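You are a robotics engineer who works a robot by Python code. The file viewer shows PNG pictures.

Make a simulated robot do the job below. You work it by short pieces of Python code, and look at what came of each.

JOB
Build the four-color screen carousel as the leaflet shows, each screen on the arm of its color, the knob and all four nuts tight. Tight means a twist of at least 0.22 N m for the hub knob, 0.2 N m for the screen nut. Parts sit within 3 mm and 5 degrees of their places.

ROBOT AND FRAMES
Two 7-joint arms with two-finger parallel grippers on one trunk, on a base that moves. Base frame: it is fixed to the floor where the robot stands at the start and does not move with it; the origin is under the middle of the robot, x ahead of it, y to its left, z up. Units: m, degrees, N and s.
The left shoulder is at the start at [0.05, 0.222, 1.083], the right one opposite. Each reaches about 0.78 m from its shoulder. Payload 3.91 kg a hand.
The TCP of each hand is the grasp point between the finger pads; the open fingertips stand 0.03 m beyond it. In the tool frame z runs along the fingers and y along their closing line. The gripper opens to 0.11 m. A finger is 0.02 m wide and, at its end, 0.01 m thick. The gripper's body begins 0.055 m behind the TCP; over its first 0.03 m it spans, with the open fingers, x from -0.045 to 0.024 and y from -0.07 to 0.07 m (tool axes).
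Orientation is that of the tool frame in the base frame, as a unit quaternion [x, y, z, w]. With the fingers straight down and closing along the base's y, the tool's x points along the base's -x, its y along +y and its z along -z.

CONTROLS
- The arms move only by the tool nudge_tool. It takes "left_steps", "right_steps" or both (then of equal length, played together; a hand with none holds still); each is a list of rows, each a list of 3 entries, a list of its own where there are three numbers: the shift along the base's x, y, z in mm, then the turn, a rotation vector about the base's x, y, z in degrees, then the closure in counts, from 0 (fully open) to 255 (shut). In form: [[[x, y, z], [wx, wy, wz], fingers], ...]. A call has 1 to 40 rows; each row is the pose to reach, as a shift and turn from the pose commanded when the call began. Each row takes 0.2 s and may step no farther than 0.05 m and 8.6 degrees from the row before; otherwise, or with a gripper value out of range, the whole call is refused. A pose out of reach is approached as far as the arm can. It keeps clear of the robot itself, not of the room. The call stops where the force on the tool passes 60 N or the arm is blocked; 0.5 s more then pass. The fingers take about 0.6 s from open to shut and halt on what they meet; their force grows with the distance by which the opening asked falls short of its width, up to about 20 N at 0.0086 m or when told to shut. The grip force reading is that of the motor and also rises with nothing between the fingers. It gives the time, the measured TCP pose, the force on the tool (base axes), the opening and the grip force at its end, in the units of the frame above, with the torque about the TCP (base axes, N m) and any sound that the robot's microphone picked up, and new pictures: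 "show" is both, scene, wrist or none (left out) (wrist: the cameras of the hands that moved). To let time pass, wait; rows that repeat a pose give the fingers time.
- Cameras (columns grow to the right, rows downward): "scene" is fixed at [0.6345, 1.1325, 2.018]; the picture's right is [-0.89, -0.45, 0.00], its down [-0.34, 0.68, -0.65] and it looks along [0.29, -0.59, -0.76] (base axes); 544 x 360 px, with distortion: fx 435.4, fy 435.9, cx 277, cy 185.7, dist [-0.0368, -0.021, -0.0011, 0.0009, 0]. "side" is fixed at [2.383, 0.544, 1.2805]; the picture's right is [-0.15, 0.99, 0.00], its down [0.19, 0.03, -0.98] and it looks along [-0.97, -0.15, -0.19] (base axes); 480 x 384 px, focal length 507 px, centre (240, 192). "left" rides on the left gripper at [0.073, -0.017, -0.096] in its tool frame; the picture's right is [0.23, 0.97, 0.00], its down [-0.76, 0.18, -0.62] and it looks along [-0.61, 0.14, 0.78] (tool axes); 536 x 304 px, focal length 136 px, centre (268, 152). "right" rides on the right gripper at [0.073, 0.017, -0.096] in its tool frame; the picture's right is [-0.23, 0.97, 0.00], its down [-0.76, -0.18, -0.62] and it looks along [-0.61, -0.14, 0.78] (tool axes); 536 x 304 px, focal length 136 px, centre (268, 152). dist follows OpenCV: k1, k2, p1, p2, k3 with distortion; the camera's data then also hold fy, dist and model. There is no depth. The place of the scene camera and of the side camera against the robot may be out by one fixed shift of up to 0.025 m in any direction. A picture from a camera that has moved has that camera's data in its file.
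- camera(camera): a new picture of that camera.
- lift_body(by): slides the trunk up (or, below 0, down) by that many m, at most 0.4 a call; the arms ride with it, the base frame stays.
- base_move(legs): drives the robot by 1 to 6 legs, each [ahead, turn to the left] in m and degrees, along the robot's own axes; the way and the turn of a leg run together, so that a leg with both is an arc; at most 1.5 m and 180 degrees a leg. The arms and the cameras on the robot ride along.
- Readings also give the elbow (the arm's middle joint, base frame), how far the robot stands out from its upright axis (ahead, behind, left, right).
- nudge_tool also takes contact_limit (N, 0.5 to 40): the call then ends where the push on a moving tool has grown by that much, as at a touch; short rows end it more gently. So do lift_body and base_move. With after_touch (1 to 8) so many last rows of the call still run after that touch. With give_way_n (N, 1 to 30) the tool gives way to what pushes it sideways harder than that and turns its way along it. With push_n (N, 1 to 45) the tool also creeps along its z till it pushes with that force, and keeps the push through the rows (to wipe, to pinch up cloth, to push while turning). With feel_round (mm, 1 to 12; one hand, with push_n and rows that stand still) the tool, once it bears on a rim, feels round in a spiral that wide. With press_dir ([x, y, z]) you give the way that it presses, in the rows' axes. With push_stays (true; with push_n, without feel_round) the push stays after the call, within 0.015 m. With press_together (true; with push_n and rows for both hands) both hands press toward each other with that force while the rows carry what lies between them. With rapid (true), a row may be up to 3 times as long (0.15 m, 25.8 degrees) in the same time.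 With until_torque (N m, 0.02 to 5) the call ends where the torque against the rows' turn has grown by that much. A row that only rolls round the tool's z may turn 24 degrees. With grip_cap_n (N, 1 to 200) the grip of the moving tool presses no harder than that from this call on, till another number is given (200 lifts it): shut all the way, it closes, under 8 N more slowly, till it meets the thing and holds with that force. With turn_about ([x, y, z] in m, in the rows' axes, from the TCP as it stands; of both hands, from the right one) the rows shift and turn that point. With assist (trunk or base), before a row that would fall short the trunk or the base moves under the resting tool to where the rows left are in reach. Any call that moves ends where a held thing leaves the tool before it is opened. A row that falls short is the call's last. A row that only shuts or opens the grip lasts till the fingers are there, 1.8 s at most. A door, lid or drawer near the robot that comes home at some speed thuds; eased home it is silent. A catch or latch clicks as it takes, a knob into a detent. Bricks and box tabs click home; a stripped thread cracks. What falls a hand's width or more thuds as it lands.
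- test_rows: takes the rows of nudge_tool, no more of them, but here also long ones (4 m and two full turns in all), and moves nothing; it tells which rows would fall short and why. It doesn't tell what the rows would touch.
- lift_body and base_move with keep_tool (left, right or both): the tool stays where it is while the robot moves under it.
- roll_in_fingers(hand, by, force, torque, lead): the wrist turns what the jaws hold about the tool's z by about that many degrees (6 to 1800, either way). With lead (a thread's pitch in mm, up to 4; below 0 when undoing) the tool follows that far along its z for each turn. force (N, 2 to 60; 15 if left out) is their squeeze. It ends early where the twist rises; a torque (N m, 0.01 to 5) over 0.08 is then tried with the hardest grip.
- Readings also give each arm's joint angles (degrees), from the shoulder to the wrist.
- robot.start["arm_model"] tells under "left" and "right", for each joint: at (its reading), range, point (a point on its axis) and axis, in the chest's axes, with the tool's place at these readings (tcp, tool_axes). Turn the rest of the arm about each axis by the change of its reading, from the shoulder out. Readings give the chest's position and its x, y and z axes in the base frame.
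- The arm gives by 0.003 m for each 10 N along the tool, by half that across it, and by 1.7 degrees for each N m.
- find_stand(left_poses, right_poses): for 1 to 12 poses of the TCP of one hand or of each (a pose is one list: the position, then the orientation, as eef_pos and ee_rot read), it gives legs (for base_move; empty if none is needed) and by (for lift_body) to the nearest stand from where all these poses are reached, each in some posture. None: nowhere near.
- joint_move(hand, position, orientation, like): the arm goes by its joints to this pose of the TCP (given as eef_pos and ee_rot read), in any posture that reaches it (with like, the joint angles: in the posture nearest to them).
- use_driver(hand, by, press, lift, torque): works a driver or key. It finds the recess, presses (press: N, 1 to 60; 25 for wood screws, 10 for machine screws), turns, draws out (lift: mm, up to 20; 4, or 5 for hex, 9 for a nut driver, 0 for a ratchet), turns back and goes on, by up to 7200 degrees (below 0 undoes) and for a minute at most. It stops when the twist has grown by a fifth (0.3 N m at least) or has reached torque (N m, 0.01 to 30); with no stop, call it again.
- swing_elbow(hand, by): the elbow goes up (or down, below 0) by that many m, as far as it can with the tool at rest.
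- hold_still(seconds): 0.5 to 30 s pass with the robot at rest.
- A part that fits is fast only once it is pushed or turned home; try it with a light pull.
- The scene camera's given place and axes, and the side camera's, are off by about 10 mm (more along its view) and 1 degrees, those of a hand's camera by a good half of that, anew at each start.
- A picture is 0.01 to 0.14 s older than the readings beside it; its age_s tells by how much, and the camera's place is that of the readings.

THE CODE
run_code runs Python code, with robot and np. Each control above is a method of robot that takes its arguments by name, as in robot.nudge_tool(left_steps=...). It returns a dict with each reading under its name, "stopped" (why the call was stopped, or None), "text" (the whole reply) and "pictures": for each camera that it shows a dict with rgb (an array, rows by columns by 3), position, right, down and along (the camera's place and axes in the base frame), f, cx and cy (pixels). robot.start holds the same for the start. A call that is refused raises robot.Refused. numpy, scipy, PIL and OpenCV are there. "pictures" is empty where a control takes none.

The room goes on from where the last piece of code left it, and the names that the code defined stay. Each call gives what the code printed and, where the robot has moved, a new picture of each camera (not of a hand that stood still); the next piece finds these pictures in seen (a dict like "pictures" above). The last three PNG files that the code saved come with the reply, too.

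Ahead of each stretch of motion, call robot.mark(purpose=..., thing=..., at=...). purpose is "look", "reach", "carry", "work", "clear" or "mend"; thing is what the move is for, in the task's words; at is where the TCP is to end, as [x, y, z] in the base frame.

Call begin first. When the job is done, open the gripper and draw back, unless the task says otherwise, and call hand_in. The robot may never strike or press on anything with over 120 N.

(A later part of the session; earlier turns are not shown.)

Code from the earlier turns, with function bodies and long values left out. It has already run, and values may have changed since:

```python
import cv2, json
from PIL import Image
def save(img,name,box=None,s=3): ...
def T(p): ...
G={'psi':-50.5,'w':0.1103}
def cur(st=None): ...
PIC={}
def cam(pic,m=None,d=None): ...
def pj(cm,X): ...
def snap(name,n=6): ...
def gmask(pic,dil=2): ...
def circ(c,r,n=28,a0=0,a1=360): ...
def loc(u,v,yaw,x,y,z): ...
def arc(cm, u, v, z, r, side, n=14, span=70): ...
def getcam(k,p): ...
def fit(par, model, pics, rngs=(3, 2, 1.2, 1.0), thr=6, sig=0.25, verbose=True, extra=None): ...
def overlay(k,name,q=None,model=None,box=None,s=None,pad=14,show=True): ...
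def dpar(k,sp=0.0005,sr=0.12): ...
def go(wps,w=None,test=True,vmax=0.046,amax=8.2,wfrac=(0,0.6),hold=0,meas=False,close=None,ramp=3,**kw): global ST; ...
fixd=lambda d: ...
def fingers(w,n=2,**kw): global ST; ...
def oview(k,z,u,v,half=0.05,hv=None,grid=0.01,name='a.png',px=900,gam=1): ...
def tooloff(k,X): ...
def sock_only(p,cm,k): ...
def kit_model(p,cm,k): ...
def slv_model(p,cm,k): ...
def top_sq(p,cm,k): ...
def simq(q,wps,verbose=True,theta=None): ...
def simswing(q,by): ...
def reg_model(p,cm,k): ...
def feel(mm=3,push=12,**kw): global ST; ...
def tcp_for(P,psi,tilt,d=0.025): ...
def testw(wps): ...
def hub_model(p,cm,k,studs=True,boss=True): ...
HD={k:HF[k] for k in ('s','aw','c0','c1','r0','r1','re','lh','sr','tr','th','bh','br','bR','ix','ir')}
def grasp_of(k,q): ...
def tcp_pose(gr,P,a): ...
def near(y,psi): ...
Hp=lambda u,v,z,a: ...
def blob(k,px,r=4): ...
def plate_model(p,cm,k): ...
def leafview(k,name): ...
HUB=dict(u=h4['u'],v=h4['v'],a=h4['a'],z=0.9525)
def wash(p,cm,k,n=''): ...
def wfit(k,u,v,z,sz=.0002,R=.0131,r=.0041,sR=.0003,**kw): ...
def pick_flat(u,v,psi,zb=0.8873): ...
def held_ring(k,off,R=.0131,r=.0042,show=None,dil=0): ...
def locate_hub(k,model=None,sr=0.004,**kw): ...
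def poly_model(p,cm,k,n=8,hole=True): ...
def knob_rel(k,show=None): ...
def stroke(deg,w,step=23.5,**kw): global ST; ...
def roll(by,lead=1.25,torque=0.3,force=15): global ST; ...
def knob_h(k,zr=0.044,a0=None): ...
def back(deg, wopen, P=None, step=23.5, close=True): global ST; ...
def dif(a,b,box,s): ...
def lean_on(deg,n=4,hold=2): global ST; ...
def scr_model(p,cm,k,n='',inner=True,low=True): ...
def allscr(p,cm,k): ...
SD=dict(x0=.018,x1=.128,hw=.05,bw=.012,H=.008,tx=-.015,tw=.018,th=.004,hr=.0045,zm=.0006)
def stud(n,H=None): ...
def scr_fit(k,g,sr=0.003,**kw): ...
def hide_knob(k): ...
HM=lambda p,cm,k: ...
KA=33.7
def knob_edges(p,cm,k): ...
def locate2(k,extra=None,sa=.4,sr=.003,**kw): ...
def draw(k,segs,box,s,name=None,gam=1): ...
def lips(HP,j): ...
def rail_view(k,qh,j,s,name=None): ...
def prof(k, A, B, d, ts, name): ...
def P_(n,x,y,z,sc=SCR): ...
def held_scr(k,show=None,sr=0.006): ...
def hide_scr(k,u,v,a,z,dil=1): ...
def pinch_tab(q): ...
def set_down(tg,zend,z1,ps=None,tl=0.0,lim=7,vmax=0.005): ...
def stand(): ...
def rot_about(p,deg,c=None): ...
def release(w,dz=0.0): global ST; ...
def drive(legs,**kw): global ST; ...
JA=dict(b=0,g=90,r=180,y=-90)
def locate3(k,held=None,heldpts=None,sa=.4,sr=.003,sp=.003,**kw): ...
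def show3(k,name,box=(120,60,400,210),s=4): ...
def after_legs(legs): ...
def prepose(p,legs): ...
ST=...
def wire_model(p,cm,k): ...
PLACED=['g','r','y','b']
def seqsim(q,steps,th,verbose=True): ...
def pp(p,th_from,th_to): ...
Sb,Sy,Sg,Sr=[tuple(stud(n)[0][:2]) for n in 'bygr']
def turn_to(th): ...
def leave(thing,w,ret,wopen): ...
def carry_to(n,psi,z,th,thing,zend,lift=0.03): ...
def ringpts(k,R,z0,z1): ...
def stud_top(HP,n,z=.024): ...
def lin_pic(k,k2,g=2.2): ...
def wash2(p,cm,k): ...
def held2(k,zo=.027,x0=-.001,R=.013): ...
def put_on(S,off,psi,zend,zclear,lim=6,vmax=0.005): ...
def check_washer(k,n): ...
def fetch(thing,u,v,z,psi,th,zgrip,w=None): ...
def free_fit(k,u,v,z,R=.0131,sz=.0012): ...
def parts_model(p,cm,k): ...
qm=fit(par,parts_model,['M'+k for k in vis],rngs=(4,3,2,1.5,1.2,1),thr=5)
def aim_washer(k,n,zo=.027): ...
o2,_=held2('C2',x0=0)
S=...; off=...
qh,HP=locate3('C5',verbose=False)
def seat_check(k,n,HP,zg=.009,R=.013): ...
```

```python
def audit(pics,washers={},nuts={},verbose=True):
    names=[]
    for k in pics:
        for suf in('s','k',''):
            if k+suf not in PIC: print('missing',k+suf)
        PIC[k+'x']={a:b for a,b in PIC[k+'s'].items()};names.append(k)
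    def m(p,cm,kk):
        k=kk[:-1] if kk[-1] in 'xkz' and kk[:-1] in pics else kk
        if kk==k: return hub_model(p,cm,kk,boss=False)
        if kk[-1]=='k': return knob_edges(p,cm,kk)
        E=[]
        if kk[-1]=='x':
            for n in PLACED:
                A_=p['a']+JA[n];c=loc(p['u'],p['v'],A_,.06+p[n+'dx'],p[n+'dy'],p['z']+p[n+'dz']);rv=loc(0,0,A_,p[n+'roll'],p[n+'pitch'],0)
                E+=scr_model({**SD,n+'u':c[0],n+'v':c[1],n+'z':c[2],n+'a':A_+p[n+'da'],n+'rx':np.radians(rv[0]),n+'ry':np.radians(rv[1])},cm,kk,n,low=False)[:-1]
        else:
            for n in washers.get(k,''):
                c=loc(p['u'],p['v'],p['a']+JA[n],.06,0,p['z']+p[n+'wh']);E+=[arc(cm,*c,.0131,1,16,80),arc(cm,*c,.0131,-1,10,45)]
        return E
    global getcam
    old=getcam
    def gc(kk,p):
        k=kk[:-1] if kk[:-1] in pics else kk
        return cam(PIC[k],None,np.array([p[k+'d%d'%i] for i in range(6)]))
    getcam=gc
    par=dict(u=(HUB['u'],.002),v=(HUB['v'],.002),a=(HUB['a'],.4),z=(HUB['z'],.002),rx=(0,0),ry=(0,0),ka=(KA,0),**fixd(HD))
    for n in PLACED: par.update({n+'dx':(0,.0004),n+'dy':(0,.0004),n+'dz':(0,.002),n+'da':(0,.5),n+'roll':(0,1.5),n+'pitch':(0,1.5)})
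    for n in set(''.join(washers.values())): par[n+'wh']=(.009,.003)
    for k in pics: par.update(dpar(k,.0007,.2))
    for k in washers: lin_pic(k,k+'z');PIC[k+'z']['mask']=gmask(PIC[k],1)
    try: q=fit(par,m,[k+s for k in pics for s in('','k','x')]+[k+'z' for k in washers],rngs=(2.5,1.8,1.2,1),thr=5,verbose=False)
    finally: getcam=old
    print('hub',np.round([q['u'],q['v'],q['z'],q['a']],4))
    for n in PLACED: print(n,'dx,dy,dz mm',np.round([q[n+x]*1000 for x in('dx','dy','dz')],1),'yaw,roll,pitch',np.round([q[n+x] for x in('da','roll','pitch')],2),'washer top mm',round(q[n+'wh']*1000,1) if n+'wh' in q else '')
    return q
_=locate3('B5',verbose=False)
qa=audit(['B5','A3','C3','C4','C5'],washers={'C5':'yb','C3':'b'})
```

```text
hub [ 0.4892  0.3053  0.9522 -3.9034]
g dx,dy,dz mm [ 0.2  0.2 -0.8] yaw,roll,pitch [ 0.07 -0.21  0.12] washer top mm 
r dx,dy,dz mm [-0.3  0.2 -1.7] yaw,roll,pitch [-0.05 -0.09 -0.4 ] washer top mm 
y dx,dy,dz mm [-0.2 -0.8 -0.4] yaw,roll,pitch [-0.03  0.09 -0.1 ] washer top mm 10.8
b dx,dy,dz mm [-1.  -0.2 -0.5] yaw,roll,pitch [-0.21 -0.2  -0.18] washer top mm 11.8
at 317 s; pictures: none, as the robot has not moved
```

```python
def stud_zoom(k,n,hs,s=22,half=14):
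    qh,HP=locate3(k,verbose=False) if k not in('A4','C4','C3','A3') else locate3(k,heldpts=ringpts(k,.0145,.027,.03),verbose=False)
    cm=cam(PIC[k]);c=pj(cm,stud_top(HP,n,.012))[0].round().astype(int)
    segs=[(circ(stud_top(HP,n,.024),.0035,16)[0],(255,0,255))]+[(circ(stud_top(HP,n,h),.013,28)[0],col) for h,col in hs]
    return draw(k,segs,(c[0]-half,c[1]-half,c[0]+half,c[1]+half),s)
hs=[(.009,(0,255,0)),(.012,(255,0,0))]
Image.fromarray(np.vstack([np.hstack([stud_zoom('C5','y',hs,15,15),stud_zoom('C5','b',hs,15,15),stud_zoom('C3','b',hs,15,15)]),np.hstack([stud_zoom('A4','b',hs,15,15),stud_zoom('C4','y',hs,15,15),stud_zoom('A3','g',hs,15,15)])])).save('a.png')
ims=[]
for k,n in [('C0','w4'),('C1','w4'),('A0','w3')]:
    u,v,z=qm[n+'u'],qm[n+'v'],qm[n+'z'];cm=cam(PIC[k]);c=pj(cm,[u,v,z])[0].round().astype(int);c[0]=max(c[0],28)
    ims.append(draw(k,[(circ((u,v,z),.013,28)[0],(255,0,255)),(arc(cm,u,v,z-.003,.013,-1,12,70)[0],(0,255,0)),(arc(cm,u,v,z-.006,.013,-1,12,70)[0],(255,0,0))],(c[0]-28,c[1]-28,c[0]+28,c[1]+28),8))
Image.fromarray(np.hstack(ims)).save('b.png')
```

```text
at 317 s; pictures: a.png, b.png
```

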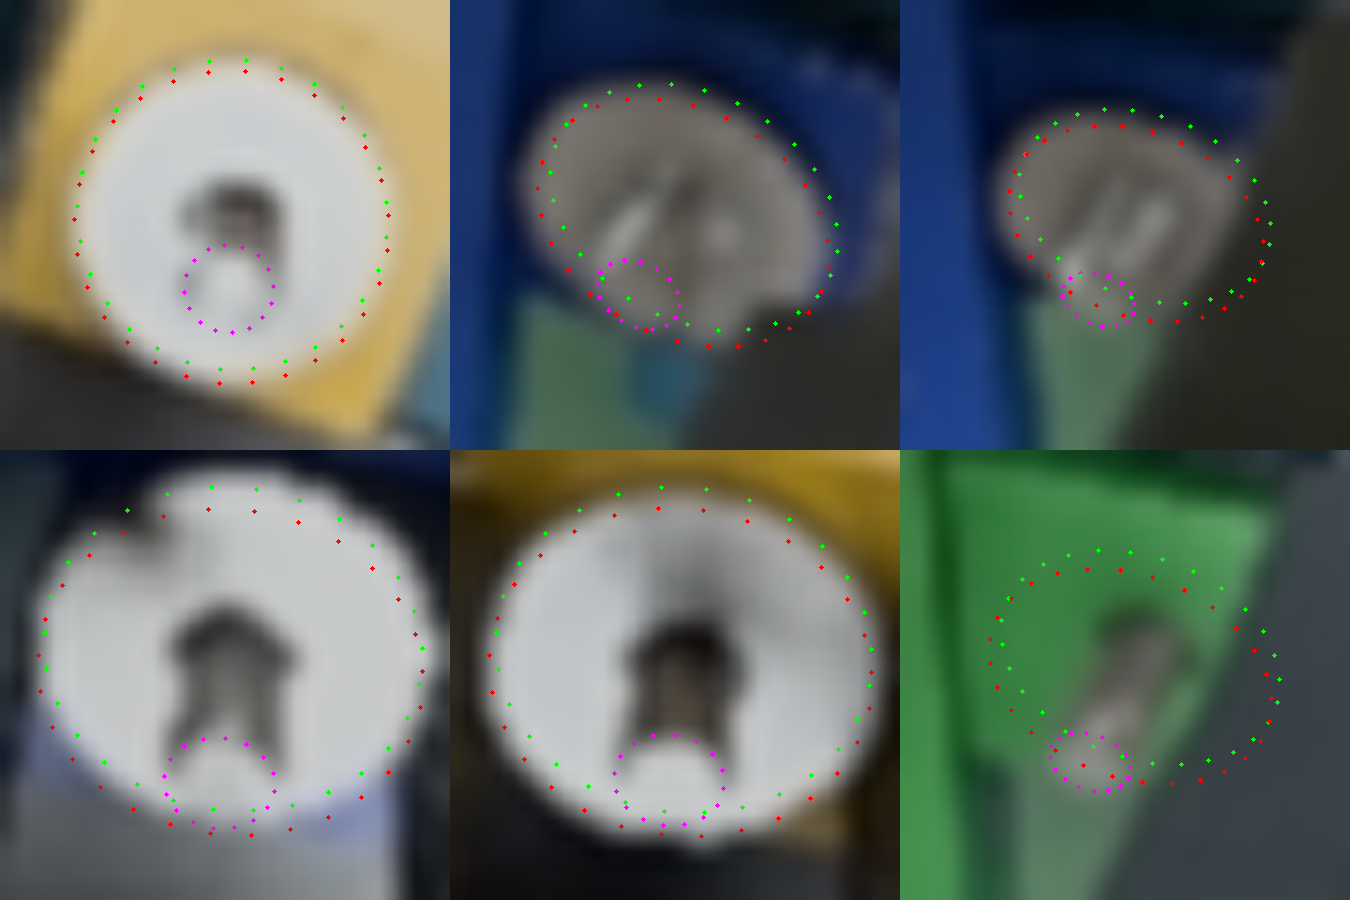

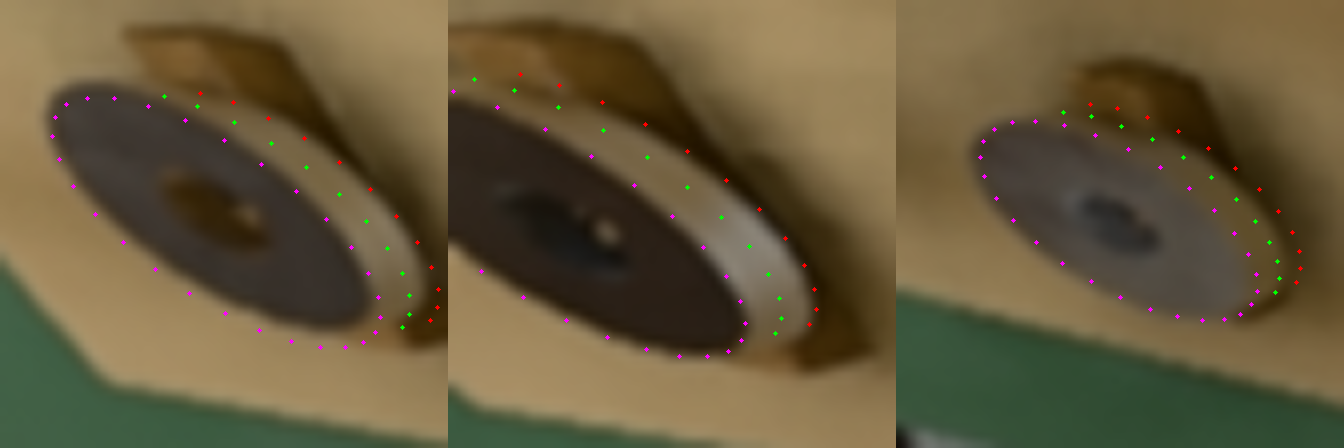

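```python
def views_of(X,keys,z,half=.022,px=260):
    ims=[]
    for k in keys:
        cm=cam(PIC[k]);x,y=pj(cm,X)[0]
        if ((np.array(X)-cm[0])@cm[1])[2]>0 and 5<x<530 and 5<y<300 and not gmask(PIC[k],0)[int(y),int(x)]:
            im=oview(k,z,X[0],X[1],half,grid=0,name=None,px=px)[:px,:px].copy();cv2.circle(im,(px//2,px//2),int(.013/half*px/2),(255,0,255),1)
            cv2.putText(im,k+' %.2f %.2f'%tuple((np.array(X[:2])-cm[0][:2])/(cm[0][2]-z)),(3,15),0,.5,(255,255,255),1);ims.append(im)
    while len(ims)%5: ims.append(ims[0]*0)
    return np.vstack([np.hstack(ims[i:i+5]) for i in range(0,len(ims),5)])
early=['t0','t1','s0','s1','w0','w1','h0','h1','b0','b1','t2','g0','g1']
Image.fromarray(views_of([.1795,.827,.8903],early+['k0','k1','k2','k3','G0','G2','R0','Y0','B0','A0','A1'],.8903)).save('a.png')
Image.fromarray(views_of([.2932,.780,.8903],early,.8903)).save('b.png')
```

```text
at 317 s; pictures: a.png, b.png
```

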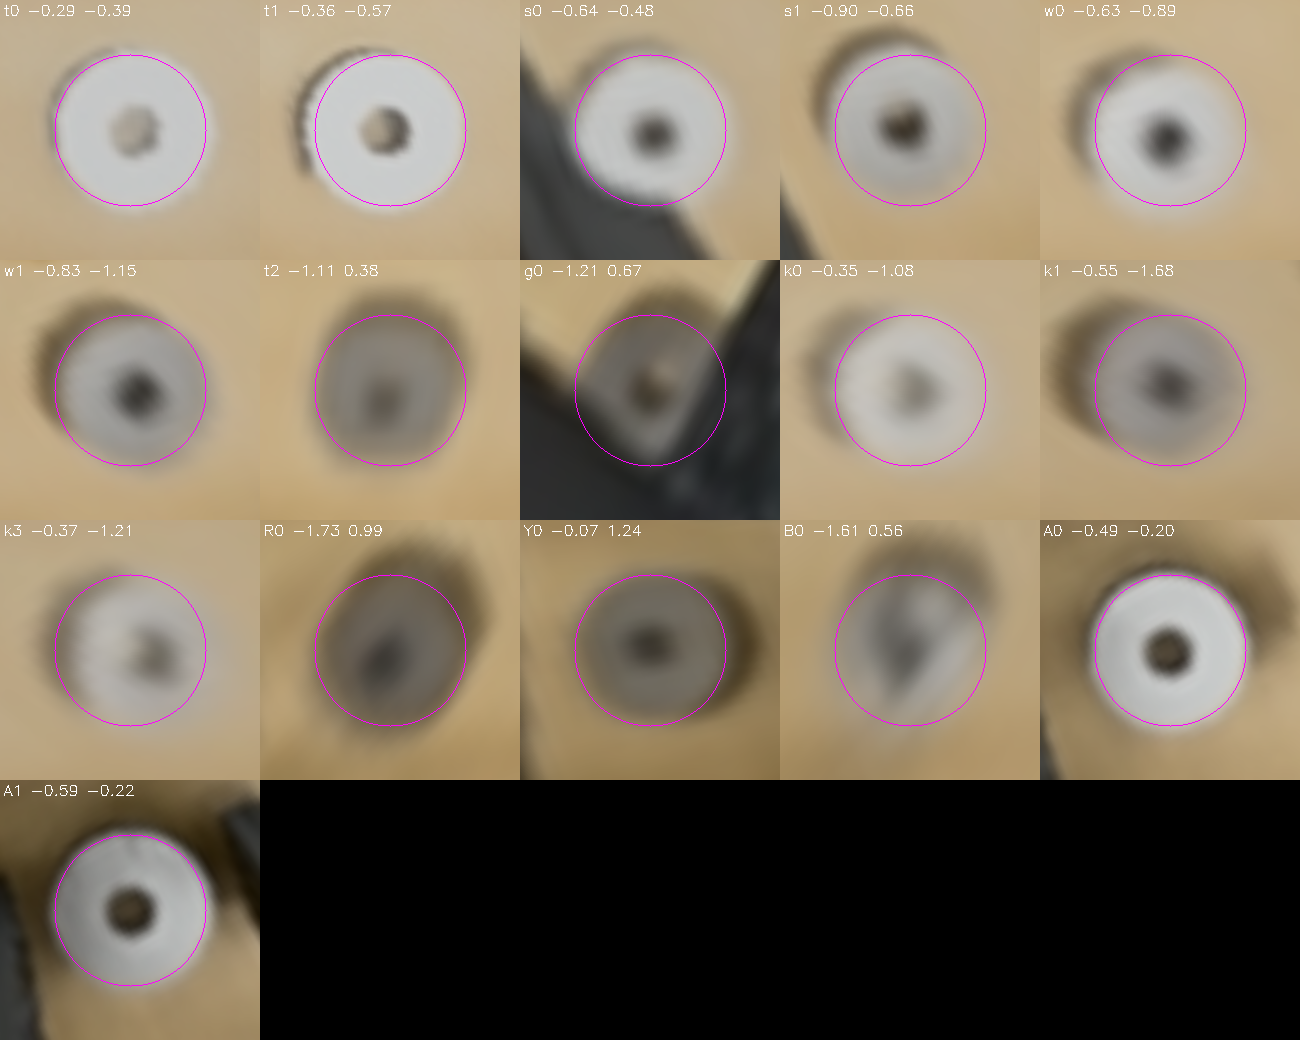

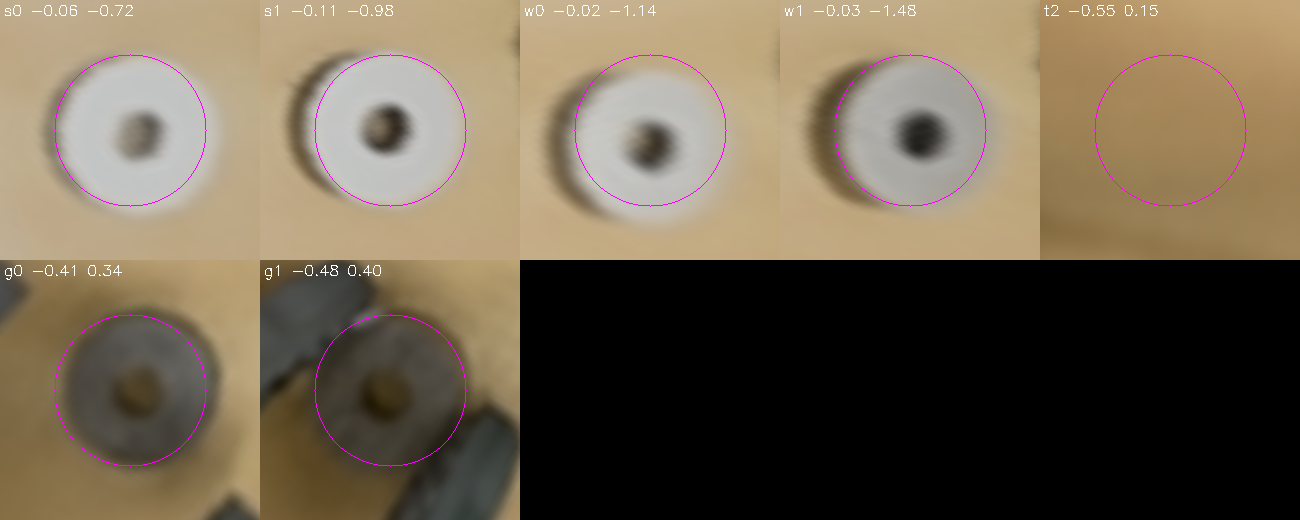

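```python
for k in ['L0','L1','L2','FL2','p0','p1','p2','p3','p4','p5']: print(k,[a for a in PIC[k].keys()],T(PIC[k]['tcp']).round(3) if 'tcp' in PIC[k] else '')
save(PIC['L2']['rgb'],'a.png',s=2.5);save(PIC['L1']['rgb'],'b.png',s=2.5);save(PIC['L0']['rgb'],'c.png',s=2.5)
```

```text
L0 ['position', 'right', 'down', 'along', 'f', 'cx', 'cy', 'age_s', 'rgb', 'rgbf', 'tcp', 'q', 'w'] [0.004 0.127 1.211]
L1 ['position', 'right', 'down', 'along', 'f', 'cx', 'cy', 'age_s', 'rgb', 'rgbf', 'tcp', 'q', 'w'] [0.004 0.127 1.361]
L2 ['position', 'right', 'down', 'along', 'f', 'cx', 'cy', 'age_s', 'rgb', 'rgbf', 'tcp', 'q', 'w', 'sm', 'mask', 'sp'] [0.21  0.583 1.362]
FL2 ['position', 'right', 'down', 'along', 'f', 'cx', 'cy', 'age_s', 'rgb', 'rgbf', 'tcp', 'q', 'w', 'sm', 'mask', 'sp'] [0.21  0.583 1.362]
p0 ['position', 'right', 'down', 'along', 'f', 'cx', 'cy', 'age_s', 'rgb', 'rgbf', 'tcp', 'q', 'w', 'sm', 'mask', 'sp'] [0.177 0.159 1.362]
p1 ['position', 'right', 'down', 'along', 'f', 'cx', 'cy', 'age_s', 'rgb', 'rgbf', 'tcp', 'q', 'w', 'sm', 'mask', 'sp'] [0.387 0.298 1.089]
p2 ['position', 'right', 'down', 'along', 'f', 'cx', 'cy', 'age_s', 'rgb', 'rgbf', 'tcp', 'q', 'w', 'sm', 'mask', 'sp'] [0.4   0.291 0.975]
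p3 ['position', 'right', 'down', 'along', 'f', 'cx', 'cy', 'age_s', 'rgb', 'rgbf', 'tcp', 'q', 'w', 'sides', 'sm', 'mask', 'sp'] [0.396 0.297 0.927]
p4 ['position', 'right', 'down', 'along', 'f', 'cx', 'cy', 'age_s', 'rgb', 'rgbf', 'tcp', 'q', 'w', 'sides', 'sm', 'mask', 'sp'] [0.363 0.311 0.929]
p5 ['position', 'right', 'down', 'along', 'f', 'cx', 'cy', 'age_s', 'rgb', 'rgbf', 'tcp', 'q', 'w', 'sides', 'sm', 'mask', 'sp'] [0.355 0.313 0.929]
at 317 s; pictures: a.png, b.png, c.png
```

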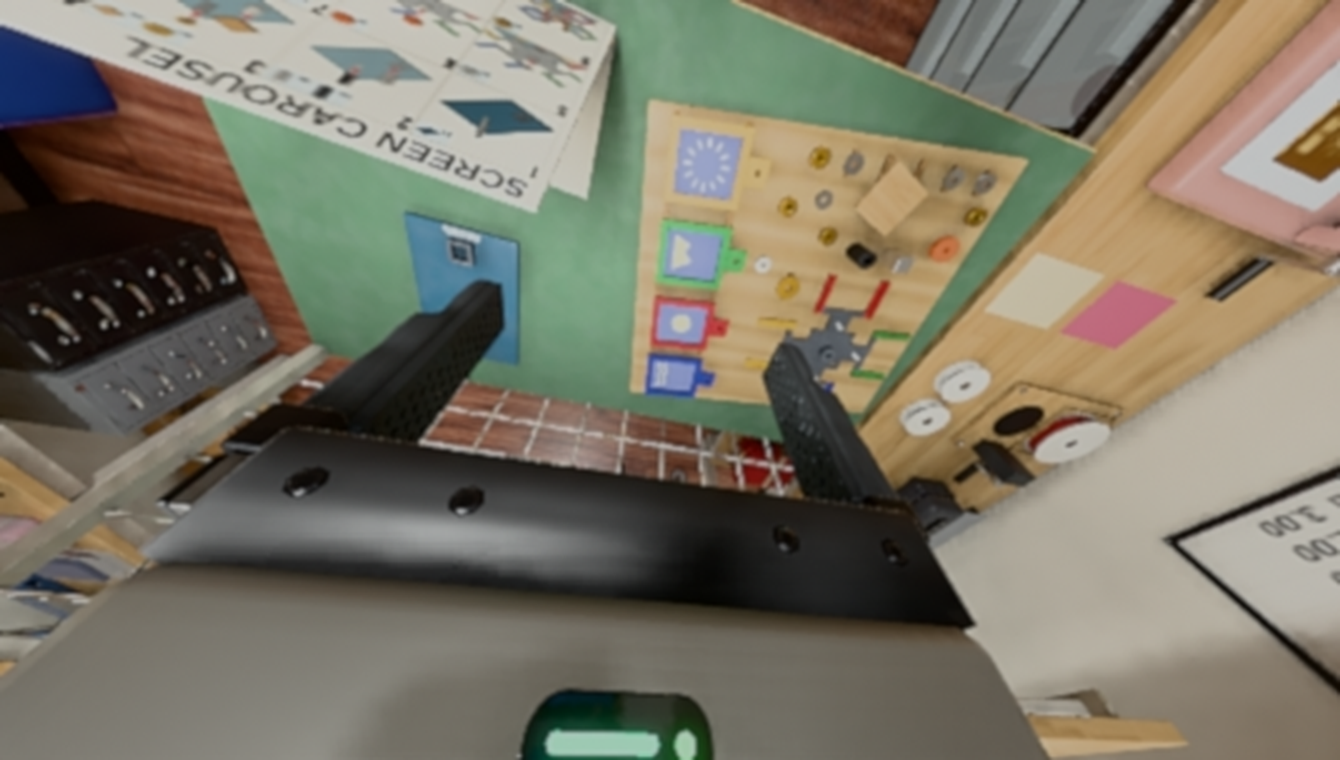

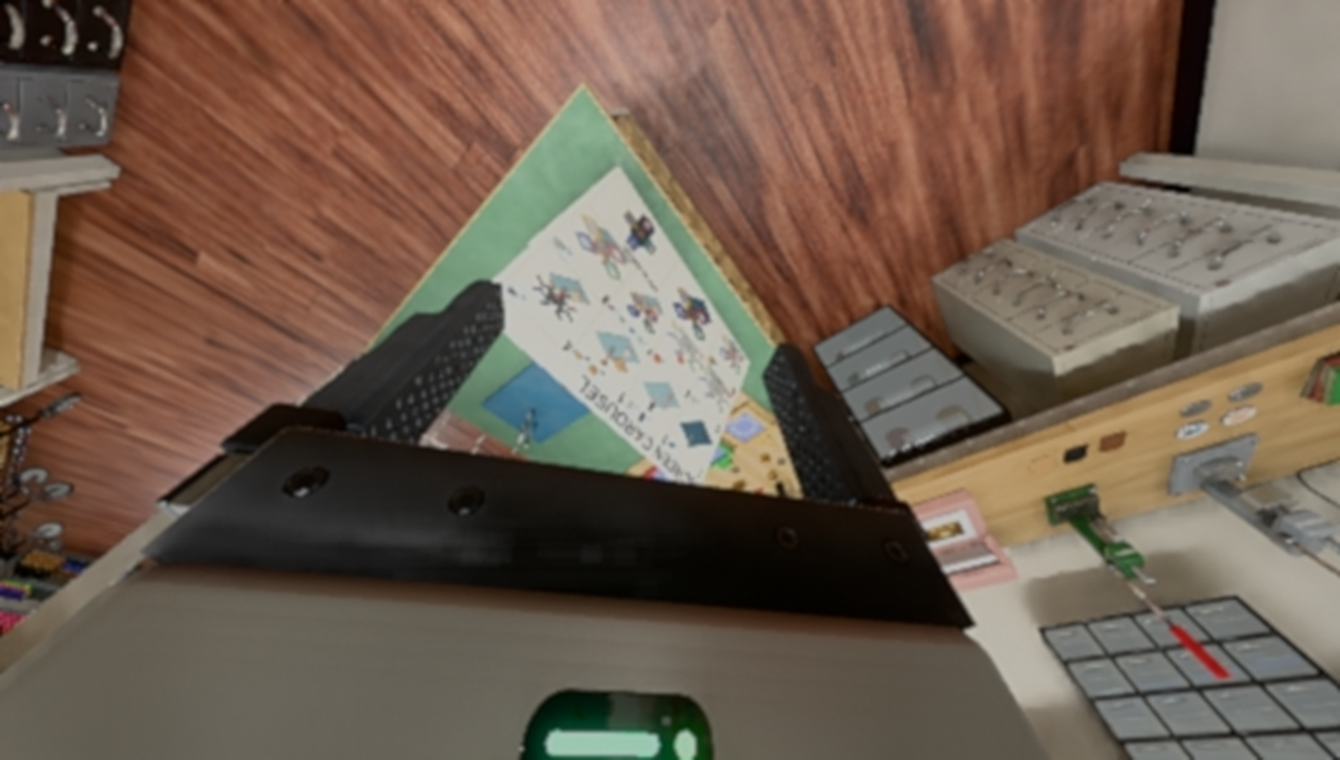

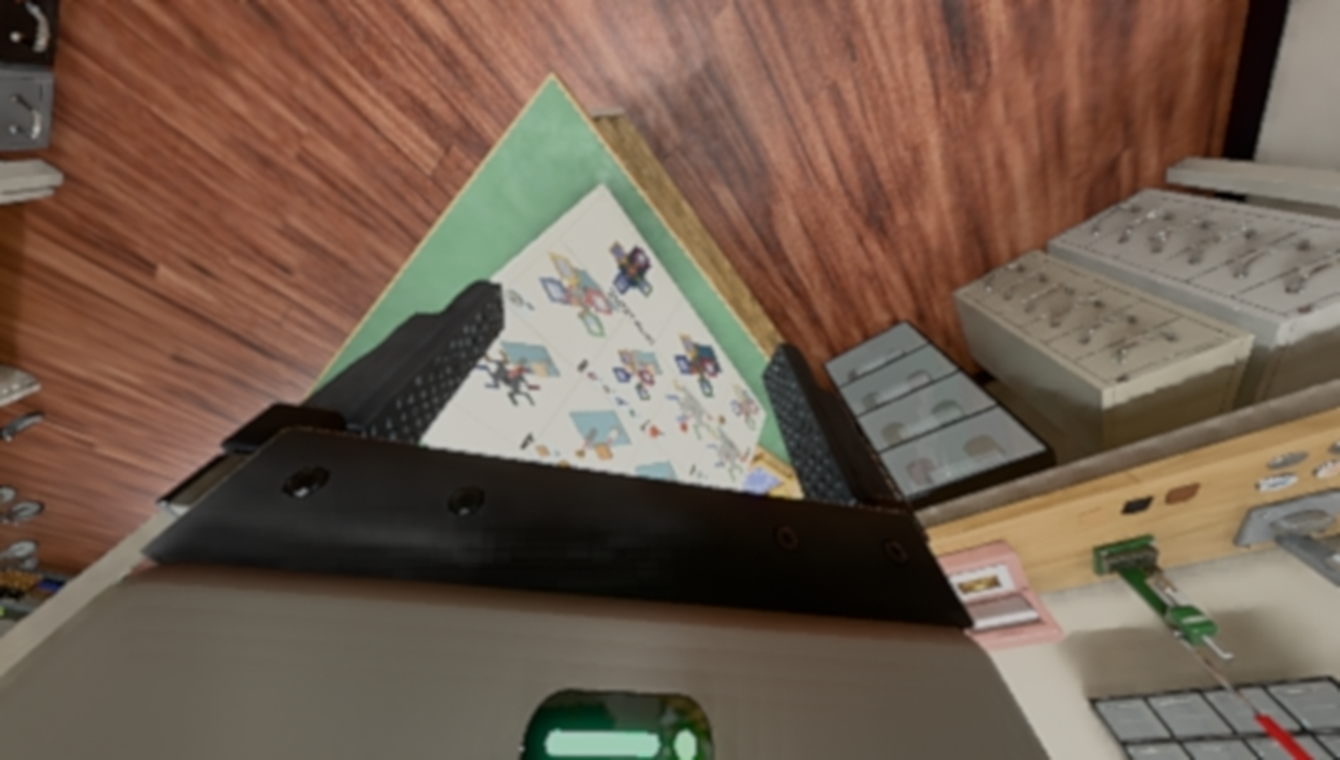

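```python
ks=['g2','g3','g4','A2','A3','A4','C2','C3','C4','C1']
ims=[]
for k in ks:
    im=cv2.resize(np.clip(255*(PIC[k]['rgbf'][114:152,239:277]/255)**.8,0,255).astype(np.uint8),None,fx=7,fy=7,interpolation=cv2.INTER_CUBIC);cv2.putText(im,k,(3,15),0,.5,(255,255,0),1);ims.append(im)
Image.fromarray(np.vstack([np.hstack(ims[:5]),np.hstack(ims[5:])])).save('a.png')
al=early+['k0','k1','k2','k3','G0','G2','R0','Y0','B0','A0','A1','A2','C0','C1']
Image.fromarray(views_of([qm['w3u'],qm['w3v'],.899],al,.899,half=.026)).save('b.png')
Image.fromarray(views_of([qm['w4u'],qm['w4v'],.899],al,.899,half=.026)).save('c.png')
```

```text
at 317 s; pictures: a.png, b.png, c.png
```

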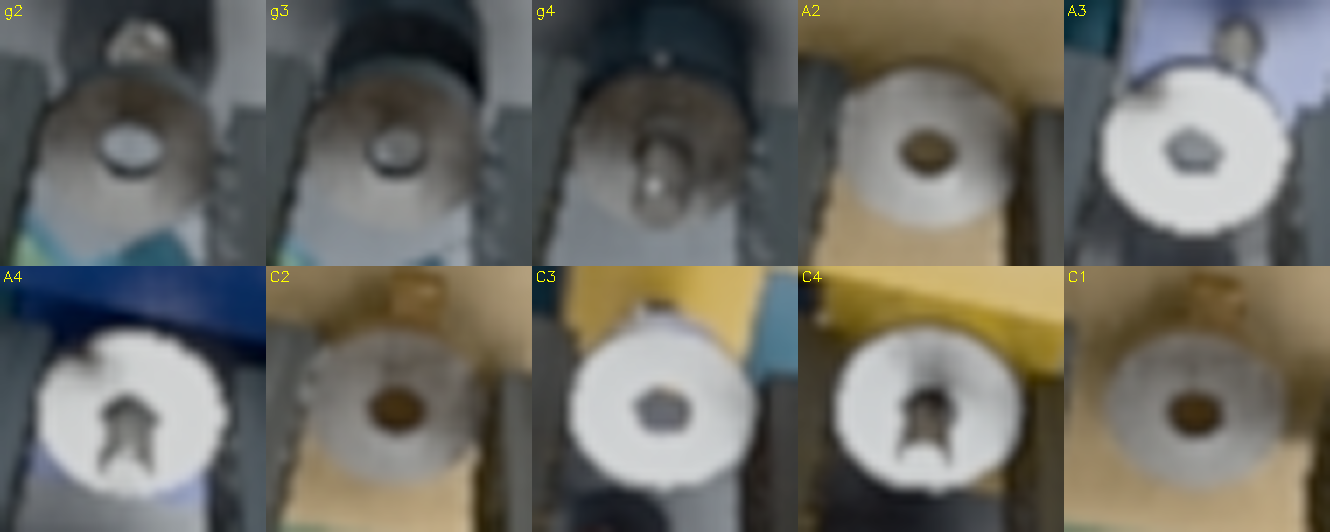

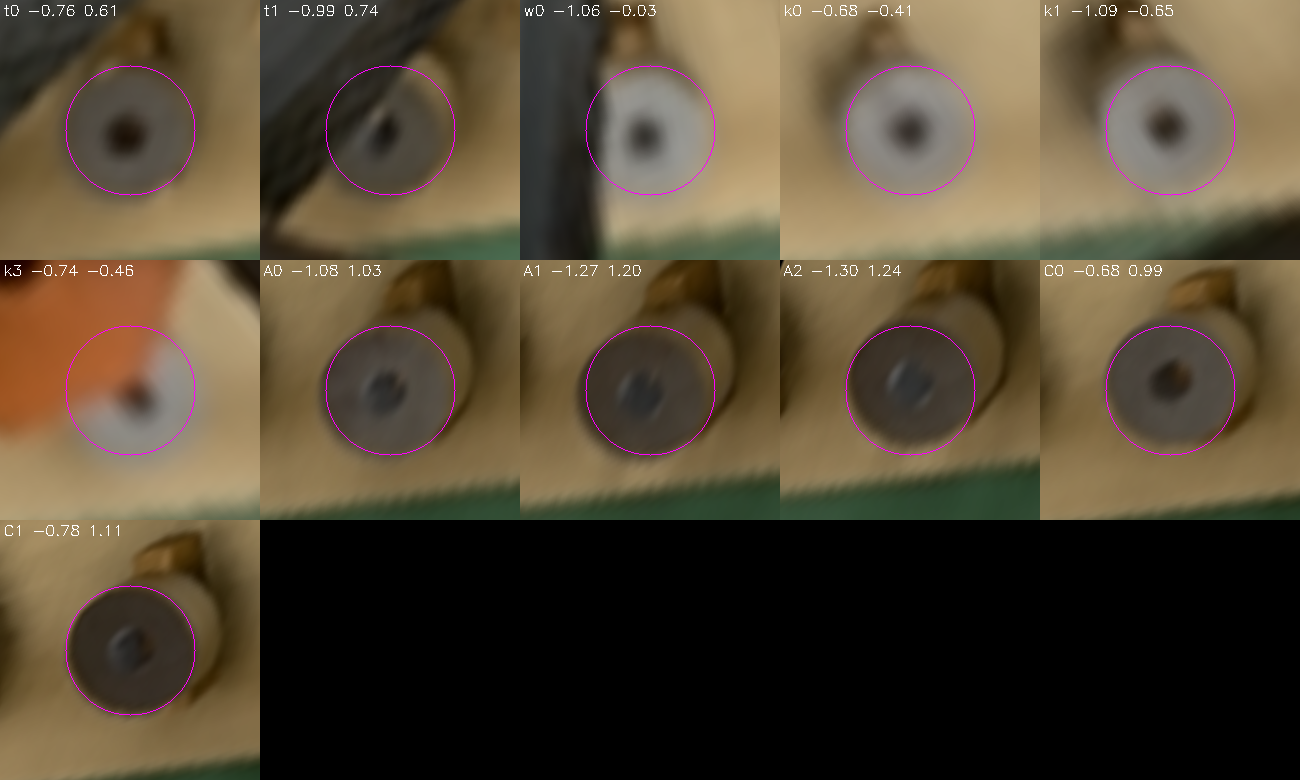

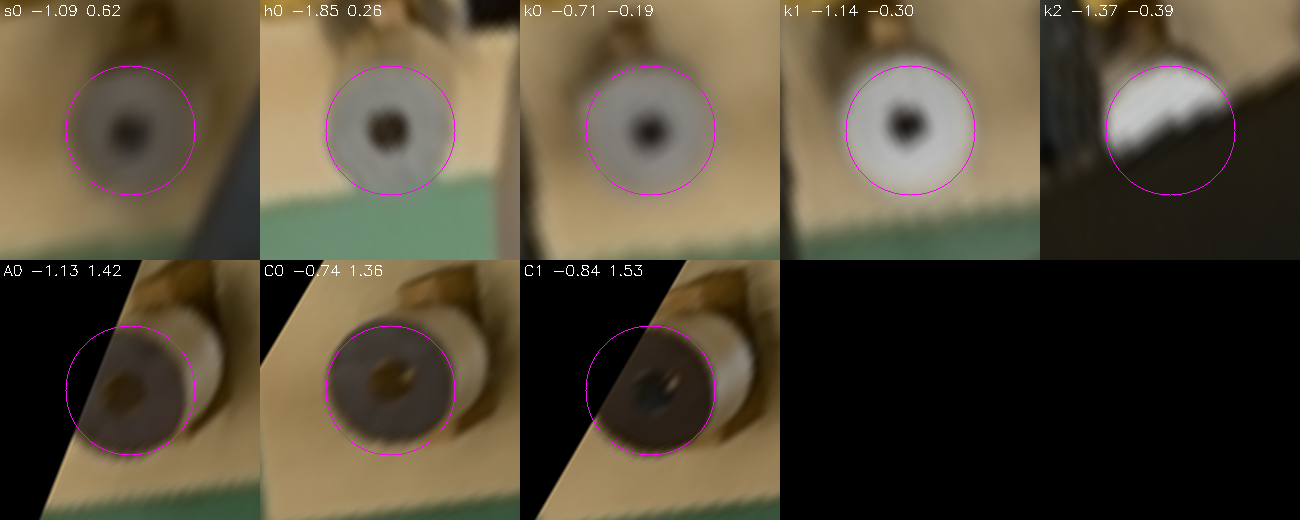

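```python
w3=(qm['w3u'],qm['w3v']);w4=(qm['w4u'],qm['w4v'])
q0=np.array(ST['left_joint angles']);CC=stand()[0]
_=seqsim(q0,[('turn',-35),(0.19,0.95,1.0,170),(*w3,0.945,187),(*w3,0.925,187),(*w3,0.955,187),pp((*Sg,1.025,266),-35,-85),('turn',-85),(*Sg,1.025,266),(*Sg,0.99,266),(*Sg,1.03,256),('turn',-35),(*w4,0.945,187),(*w4,0.925,187),(*w4,0.955,187),pp((*Sr,1.025,176),-35,-89),('turn',-89),(*Sr,0.99,176)],-89.9)
r=fetch('washer',*w3,0.944,187,-35,0.925)
snap('D0');wq=free_fit('D0',*w3,0.899,sz=.0003);overlay('D0l','a.png',pad=35)
```

```text
-- turn to -35
(0.19, 0.95, 1.0, 170.0, 0.0) [ 46. 127. -96.  83. -53.  55. -33.] err 0.000 0.0 elbow [-0.027  0.841  1.346] clear 0.318
(0.108, 0.989, 0.945, 187.0, 0.0) [  54.  130. -116.   82.  -47.   45.  -30.] err 0.000 0.0 elbow [-0.054  0.851  1.33 ] clear 0.318
(0.108, 0.989, 0.925, 187.0, 0.0) [  56.  127. -120.   81.  -47.   43.  -30.] err 0.000 0.0 elbow [-0.048  0.854  1.317] clear 0.318
(0.108, 0.989, 0.955, 187.0, 0.0) [  53.  131. -115.   83.  -47.   46.  -29.] err 0.000 0.0 elbow [-0.057  0.849  1.336] clear 0.318
(0.27, 0.946, 1.025, 316.0, 0.0) [  4. 120. -77.  68. -19.  55.  99.] err 0.000 0.0 elbow [0.078 0.791 1.365] clear 0.318
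-- turn to -85
(0.493, 0.366, 1.025, 266.0, 0.0) [  4. 120. -77.  68. -19.  55.  99.] err 0.000 0.0 elbow [0.251 0.414 1.365] clear 0.187
(0.493, 0.366, 0.99, 266.0, 0.0) [  4. 116. -77.  67. -19.  51.  99.] err 0.000 0.0 elbow [0.261 0.412 1.345] clear 0.173
(0.493, 0.366, 1.03, 256.0, 0.0) [  6. 120. -77.  68. -21.  56.  90.] err 0.000 0.0 elbow [0.25  0.419 1.367] clear 0.181
-- turn to -35
(0.101, 1.038, 0.945, 187.0, 0.0) [  60.  126. -122.   68.  -42.   51.  -40.] err 0.000 0.0 elbow [-0.048  0.858  1.305] clear 0.318
(0.101, 1.038, 0.925, 187.0, 0.0) [  63.  124. -126.   66.  -41.   49.  -41.] err 0.000 0.0 elbow [-0.043  0.86   1.291] clear 0.318
(0.101, 1.038, 0.955, 187.0, 0.0) [  58.  127. -120.   68.  -42.   52.  -40.] err 0.000 0.0 elbow [-0.05   0.856  1.311] clear 0.318
(0.239, 0.896, 1.025, 230.0, 0.0) [ 20. 127. -79.  87. -38.  50.  29.] err 0.000 0.0 elbow [0.028 0.803 1.389] clear 0.318
-- turn to -89
(0.429, 0.31, 0.99, 176.0, 0.0) [ 19. 123. -81.  87. -39.  45.  30.] err 0.000 0.0 elbow [0.242 0.42  1.371] clear 0.175
t 320.0 pose [0.3058 0.9211 1.0397] [149.93  -0.06   0.1 ] F [-0.4 -0.7 -1.1] M [ 0.018 -0.024  0.   ] open 0.042 grip 0.2
   q [40.4, 112.8, -73.5, 64.9, -59.8, 71.4, -45.0] elbow [0.043 0.836 1.312] chest z 1.2328
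   stand (array([-0.2416,  0.4172]), -35.3)
(0.177, 0.965, 1.001, 174.025, 0.0) [ 47. 129. -99.  81. -51.  55. -33.] err 0.000 0.0 elbow [-0.032  0.841  1.346] clear 0.317
(0.108, 0.989, 0.944, 187.0, 0.0) [  54.  130. -117.   82.  -47.   45.  -30.] err 0.000 0.0 elbow [-0.053  0.85   1.329] clear 0.317
t 321.8 pose [0.1078 0.9882 0.9421] [187.12  -0.19  -0.17] F [ 0.3  0.7 -0.1] M [0.032 0.024 0.   ] open 0.042 grip 0.0
   q [53.9, 129.7, -116.8, 82.8, -47.9, 44.1, -29.0] elbow [-0.054  0.851  1.331] chest z 1.2326
   err mm [-0.4 -0.4 -1.9] rows 7
u=0.1082(0.0002)  v=0.9882(0.0001)  z=0.8990(0.0003)  R=0.0129(0.0001)  r=0.0044(0.0001)
   D0l n 49 / 54 med|e| 0.09 
   in tool [0.0003 0.0002 0.0431]
at 322 s; pictures: scene, right, left, side, a.png
```

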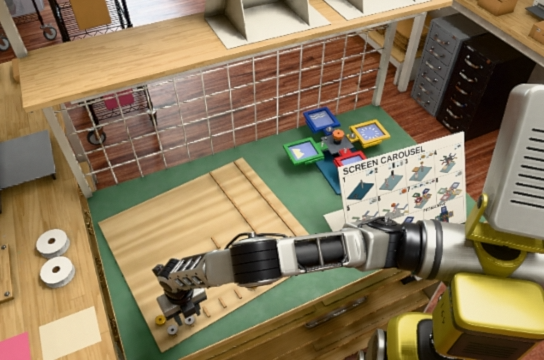

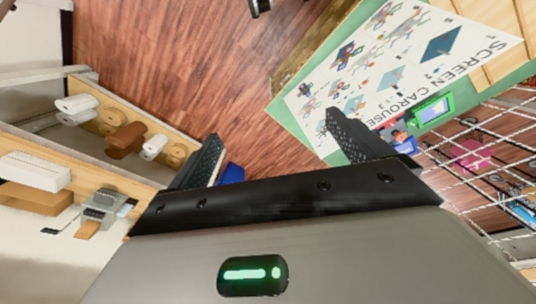

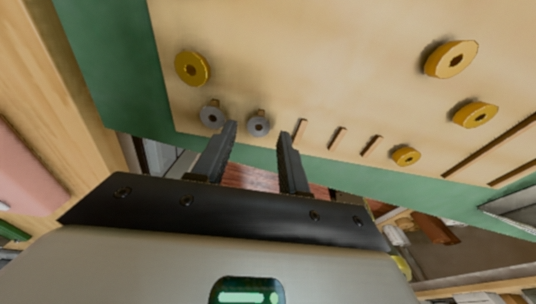

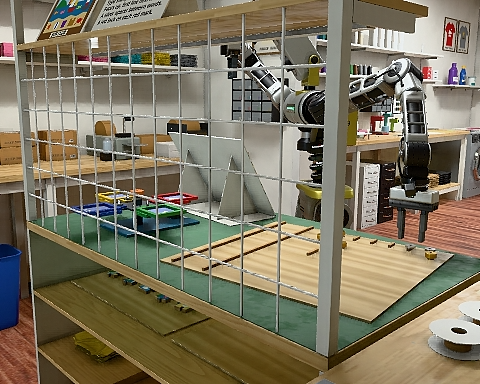

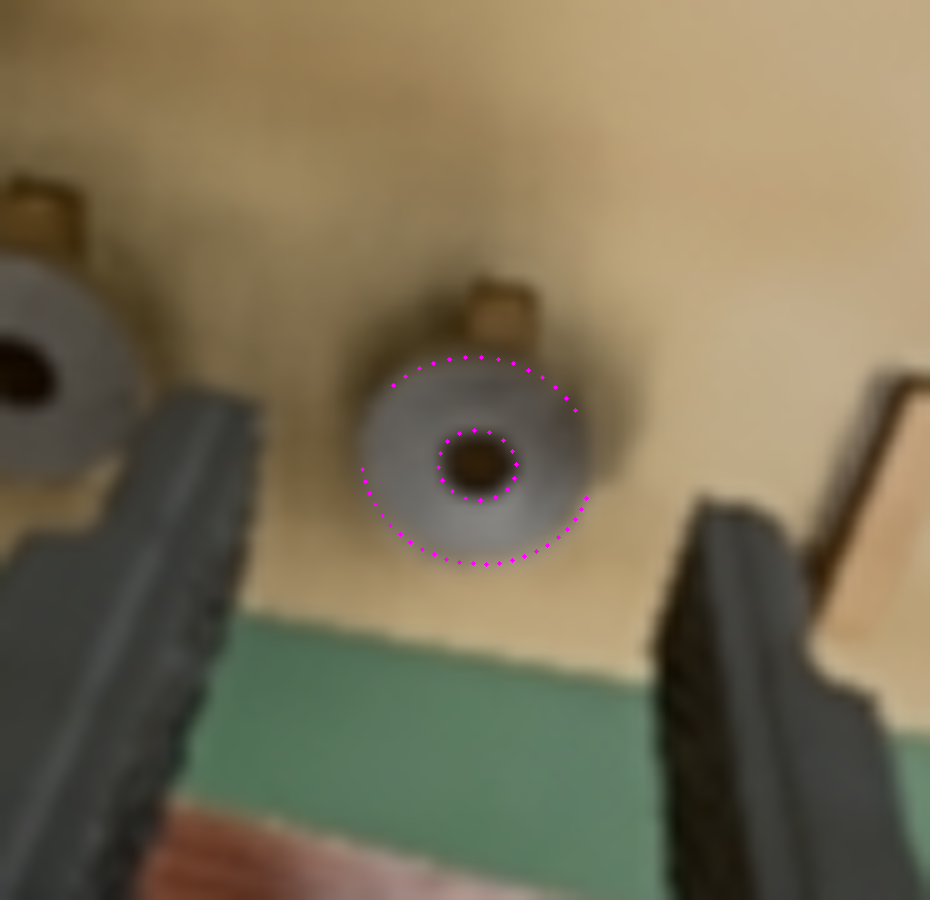

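```python
def pinch_washer(wq,psi,k):
    r=go([(wq['u'],wq['v'],wq['z']+0.034,psi),(wq['u'],wq['v'],wq['z']+0.0254,psi)],vmax=0.008,meas=True,ramp=2.5,w=0.036,wfrac=(0,.5),close=0.0);G['cmd']=cur()
    snap(k);zo=cur()[2]-wq['z'];o,_=held2(k,zo,x0=0);print('held',o);return 0.023<ST['left_opening']<0.027,zo
ok,zo=pinch_washer(wq,187,'D1')
q0=np.array(ST['left_joint angles']);CC=stand()[0];th0=stand()[1]
for th in(-66,-74,-80):
    _=seqsim(q0,[(*w3,0.955,187),pp((*Sg,1.025,266),th0,th),('turn',th),(*Sg,0.99,266),(*Sg,1.03,256),('turn',-36),(*w4,0.925,187),(*w4,0.955,187),pp((*Sr,1.025,176),-36,th-4),('turn',th-4),(*Sr,0.99,176)],th0)
```

```text
t 323.4 pose [0.1074 0.9892 0.9272] [187.12   0.3    0.2 ] F [-0.9  0.5  0.2] M [ 0.002  0.014 -0.02 ] open 0.0248 grip 19.9
   q [56.1, 127.6, -119.7, 81.0, -47.3, 43.2, -29.7] elbow [-0.047  0.856  1.322] chest z 1.2326
   > left_mean force: [0.08, -0.27, -0.03]
   err mm [-0.8  1.   2.8] rows 6
u=0.1068(0.0001)  v=0.9891(0.0001)  z=0.8990(0.0001)  R=0.0131(0.0001)  r=0.0045(0.0001)
   D1l n 44 / 54 med|e| 0.08 
held [-0.0005 -0.0001  0.0282]
(0.108, 0.989, 0.955, 187.0, 0.0) [  53.  131. -115.   83.  -48.   46.  -29.] err 0.000 0.0 elbow [-0.057  0.849  1.336] clear 0.318
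(0.416, 0.748, 1.025, 296.7, 0.0) [-33. 118. -16.  63. -40.  62. 116.] err 0.000 0.0 elbow [0.154 0.734 1.336] clear 0.291
-- turn to -66
(0.493, 0.366, 0.99, 266.0, 0.0) [-40. 116. -12.  62. -40.  58. 116.] err 0.000 0.0 elbow [0.268 0.483 1.318] clear 0.157
(0.493, 0.366, 1.03, 256.0, 0.0) [-31. 117. -15.  63. -42.  63. 108.] err 0.000 0.0 elbow [0.261 0.493 1.335] clear 0.164
-- turn to -36
(0.101, 1.038, 0.925, 187.0, 0.0) [  63.  125. -128.   65.  -40.   49.  -42.] err 0.000 0.0 elbow [-0.039  0.858  1.292] clear 0.296
(0.101, 1.038, 0.955, 187.0, 0.0) [  58.  128. -122.   68.  -40.   52.  -41.] err 0.000 0.0 elbow [-0.046  0.854  1.312] clear 0.316
(0.374, 0.703, 1.025, 210.0, 0.0) [-10. 114. -24.  83. -58.  62.  48.] err 0.000 0.0 elbow [0.123 0.767 1.342] clear 0.269
-- turn to -70
(0.429, 0.31, 0.99, 176.0, 0.0) [-16. 111. -21.  82. -61.  59.  49.] err 0.000 0.0 elbow [0.265 0.5   1.322] clear 0.160
(0.108, 0.989, 0.955, 187.0, 0.0) [  53.  131. -115.   83.  -48.   46.  -29.] err 0.000 0.0 elbow [-0.057  0.849  1.336] clear 0.318
(0.364, 0.836, 1.025, 304.7, 0.0) [-13. 118. -44.  67. -33.  58. 111.] err 0.000 0.0 elbow [0.119 0.765 1.351] clear 0.311
-- turn to -74
(0.493, 0.366, 0.99, 266.0, 0.0) [-17. 114. -41.  66. -35.  55. 112.] err 0.000 0.0 elbow [0.266 0.463 1.331] clear 0.165
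(0.493, 0.366, 1.03, 256.0, 0.0) [-11. 117. -44.  67. -35.  60. 102.] err 0.000 0.0 elbow [0.257 0.468 1.352] clear 0.179
-- turn to -36
(0.101, 1.038, 0.925, 187.0, 0.0) [  63.  125. -128.   65.  -39.   49.  -42.] err 0.000 0.0 elbow [-0.038  0.858  1.293] clear 0.312
(0.101, 1.038, 0.955, 187.0, 0.0) [  58.  128. -122.   68.  -39.   51.  -42.] err 0.000 0.0 elbow [-0.045  0.853  1.313] clear 0.316
(0.328, 0.786, 1.025, 218.0, 0.0) [  4. 121. -51.  86. -47.  54.  40.] err 0.000 0.0 elbow [0.086 0.779 1.373] clear 0.316
-- turn to -78
(0.429, 0.31, 0.99, 176.0, 0.0) [  2. 117. -51.  86. -49.  50.  41.] err 0.000 0.0 elbow [0.255 0.462 1.353] clear 0.172
(0.108, 0.989, 0.955, 187.0, 0.0) [  53.  131. -115.   83.  -48.   46.  -29.] err 0.000 0.0 elbow [-0.057  0.849  1.336] clear 0.318
(0.317, 0.897, 1.025, 310.7, 0.0) [ -3. 119. -63.  68. -25.  56. 105.] err 0.000 0.0 elbow [0.097 0.779 1.361] clear 0.317
-- turn to -80
(0.493, 0.366, 0.99, 266.0, 0.0) [ -5. 115. -62.  67. -26.  53. 105.] err 0.000 0.0 elbow [0.263 0.436 1.34 ] clear 0.170
(0.493, 0.366, 1.03, 256.0, 0.0) [ -1. 119. -63.  68. -27.  57.  96.] err 0.000 0.0 elbow [0.253 0.442 1.362] clear 0.178
-- turn to -36
(0.101, 1.038, 0.925, 187.0, 0.0) [  63.  125. -128.   65.  -40.   49.  -42.] err 0.000 0.0 elbow [-0.039  0.858  1.292] clear 0.315
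(0.101, 1.038, 0.955, 187.0, 0.0) [  58.  128. -122.   68.  -40.   51.  -41.] err 0.000 0.0 elbow [-0.045  0.854  1.312] clear 0.316
(0.287, 0.844, 1.025, 224.0, 0.0) [ 12. 125. -67.  87. -41.  51.  33.] err 0.000 0.0 elbow [0.06  0.788 1.385] clear 0.316
-- turn to -84
(0.429, 0.31, 0.99, 176.0, 0.0) [ 11. 120. -68.  87. -42.  47.  34.] err 0.000 0.0 elbow [0.248 0.436 1.367] clear 0.175
at 323 s; pictures: scene, left, side
```

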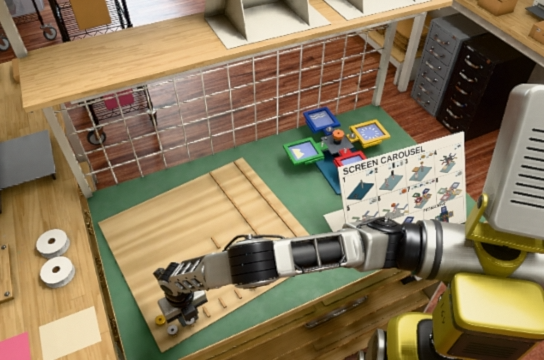

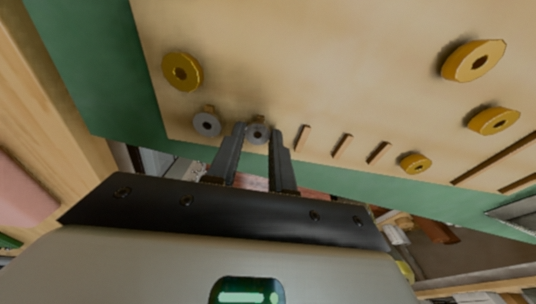

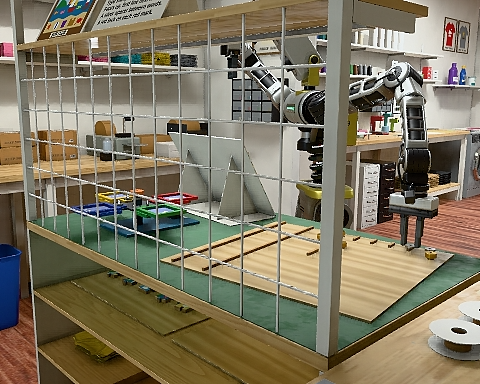

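```python
if ok and carry_to('g',266,1.025,-74,'washer',0.99):
    off,S,qh,HP=aim_washer('D2','g',zo=.0278)
```

```text
(0.493, 0.366, 1.025, 266.0, 0.0) [-15. 119. -44.  67. -30.  58. 109.] err 0.000 0.0 elbow [0.257 0.457 1.355] clear 0.181
(0.493, 0.366, 0.99, 266.0, 0.0) [-19. 115. -41.  66. -32.  54. 110.] err 0.000 0.0 elbow [0.266 0.456 1.334] clear 0.166
t 327.3 pose [0.3652 0.8351 1.0236] [304.42  -0.     0.  ] F [-0.5 -0.3  0.7] M [0.016 0.012 0.   ] open 0.0248 grip 19.9
   q [-15.9, 118.2, -43.3, 66.6, -30.6, 57.6, 109.7] elbow [0.124 0.761 1.355] chest z 1.2345
   err mm [ 1.5 -1.2 -1.4] rows 17
t 329.6 pose [0.4937 0.3691 1.0241] [266.02  -0.1    0.05] F [ 0.4 -0.5 -0.4] M [ 0.    0.   -0.02] open 0.0248 grip 19.7
   q [-15.8, 118.3, -43.4, 66.8, -30.5, 57.6, 109.6] elbow [0.259 0.459 1.354] chest z 1.2345
   stand (array([-0.2411,  0.4172]), -73.5)
u=0.4936(0.0001)  v=0.3688(0.0001)  z=0.9963(0.0001)  R=0.0130(0.0001)  r=0.0044(0.0001)
   D2l n 48 / 54 med|e| 0.08 
hub [ 0.488   0.306   0.9527 -3.9204 -0.0038  0.0005] held [-0.0003 -0.0002  0.0278] stud in tool [-0.0034 -0.0014  0.0477]
at 330 s; pictures: scene, right, left, side, a.png, b.png
```

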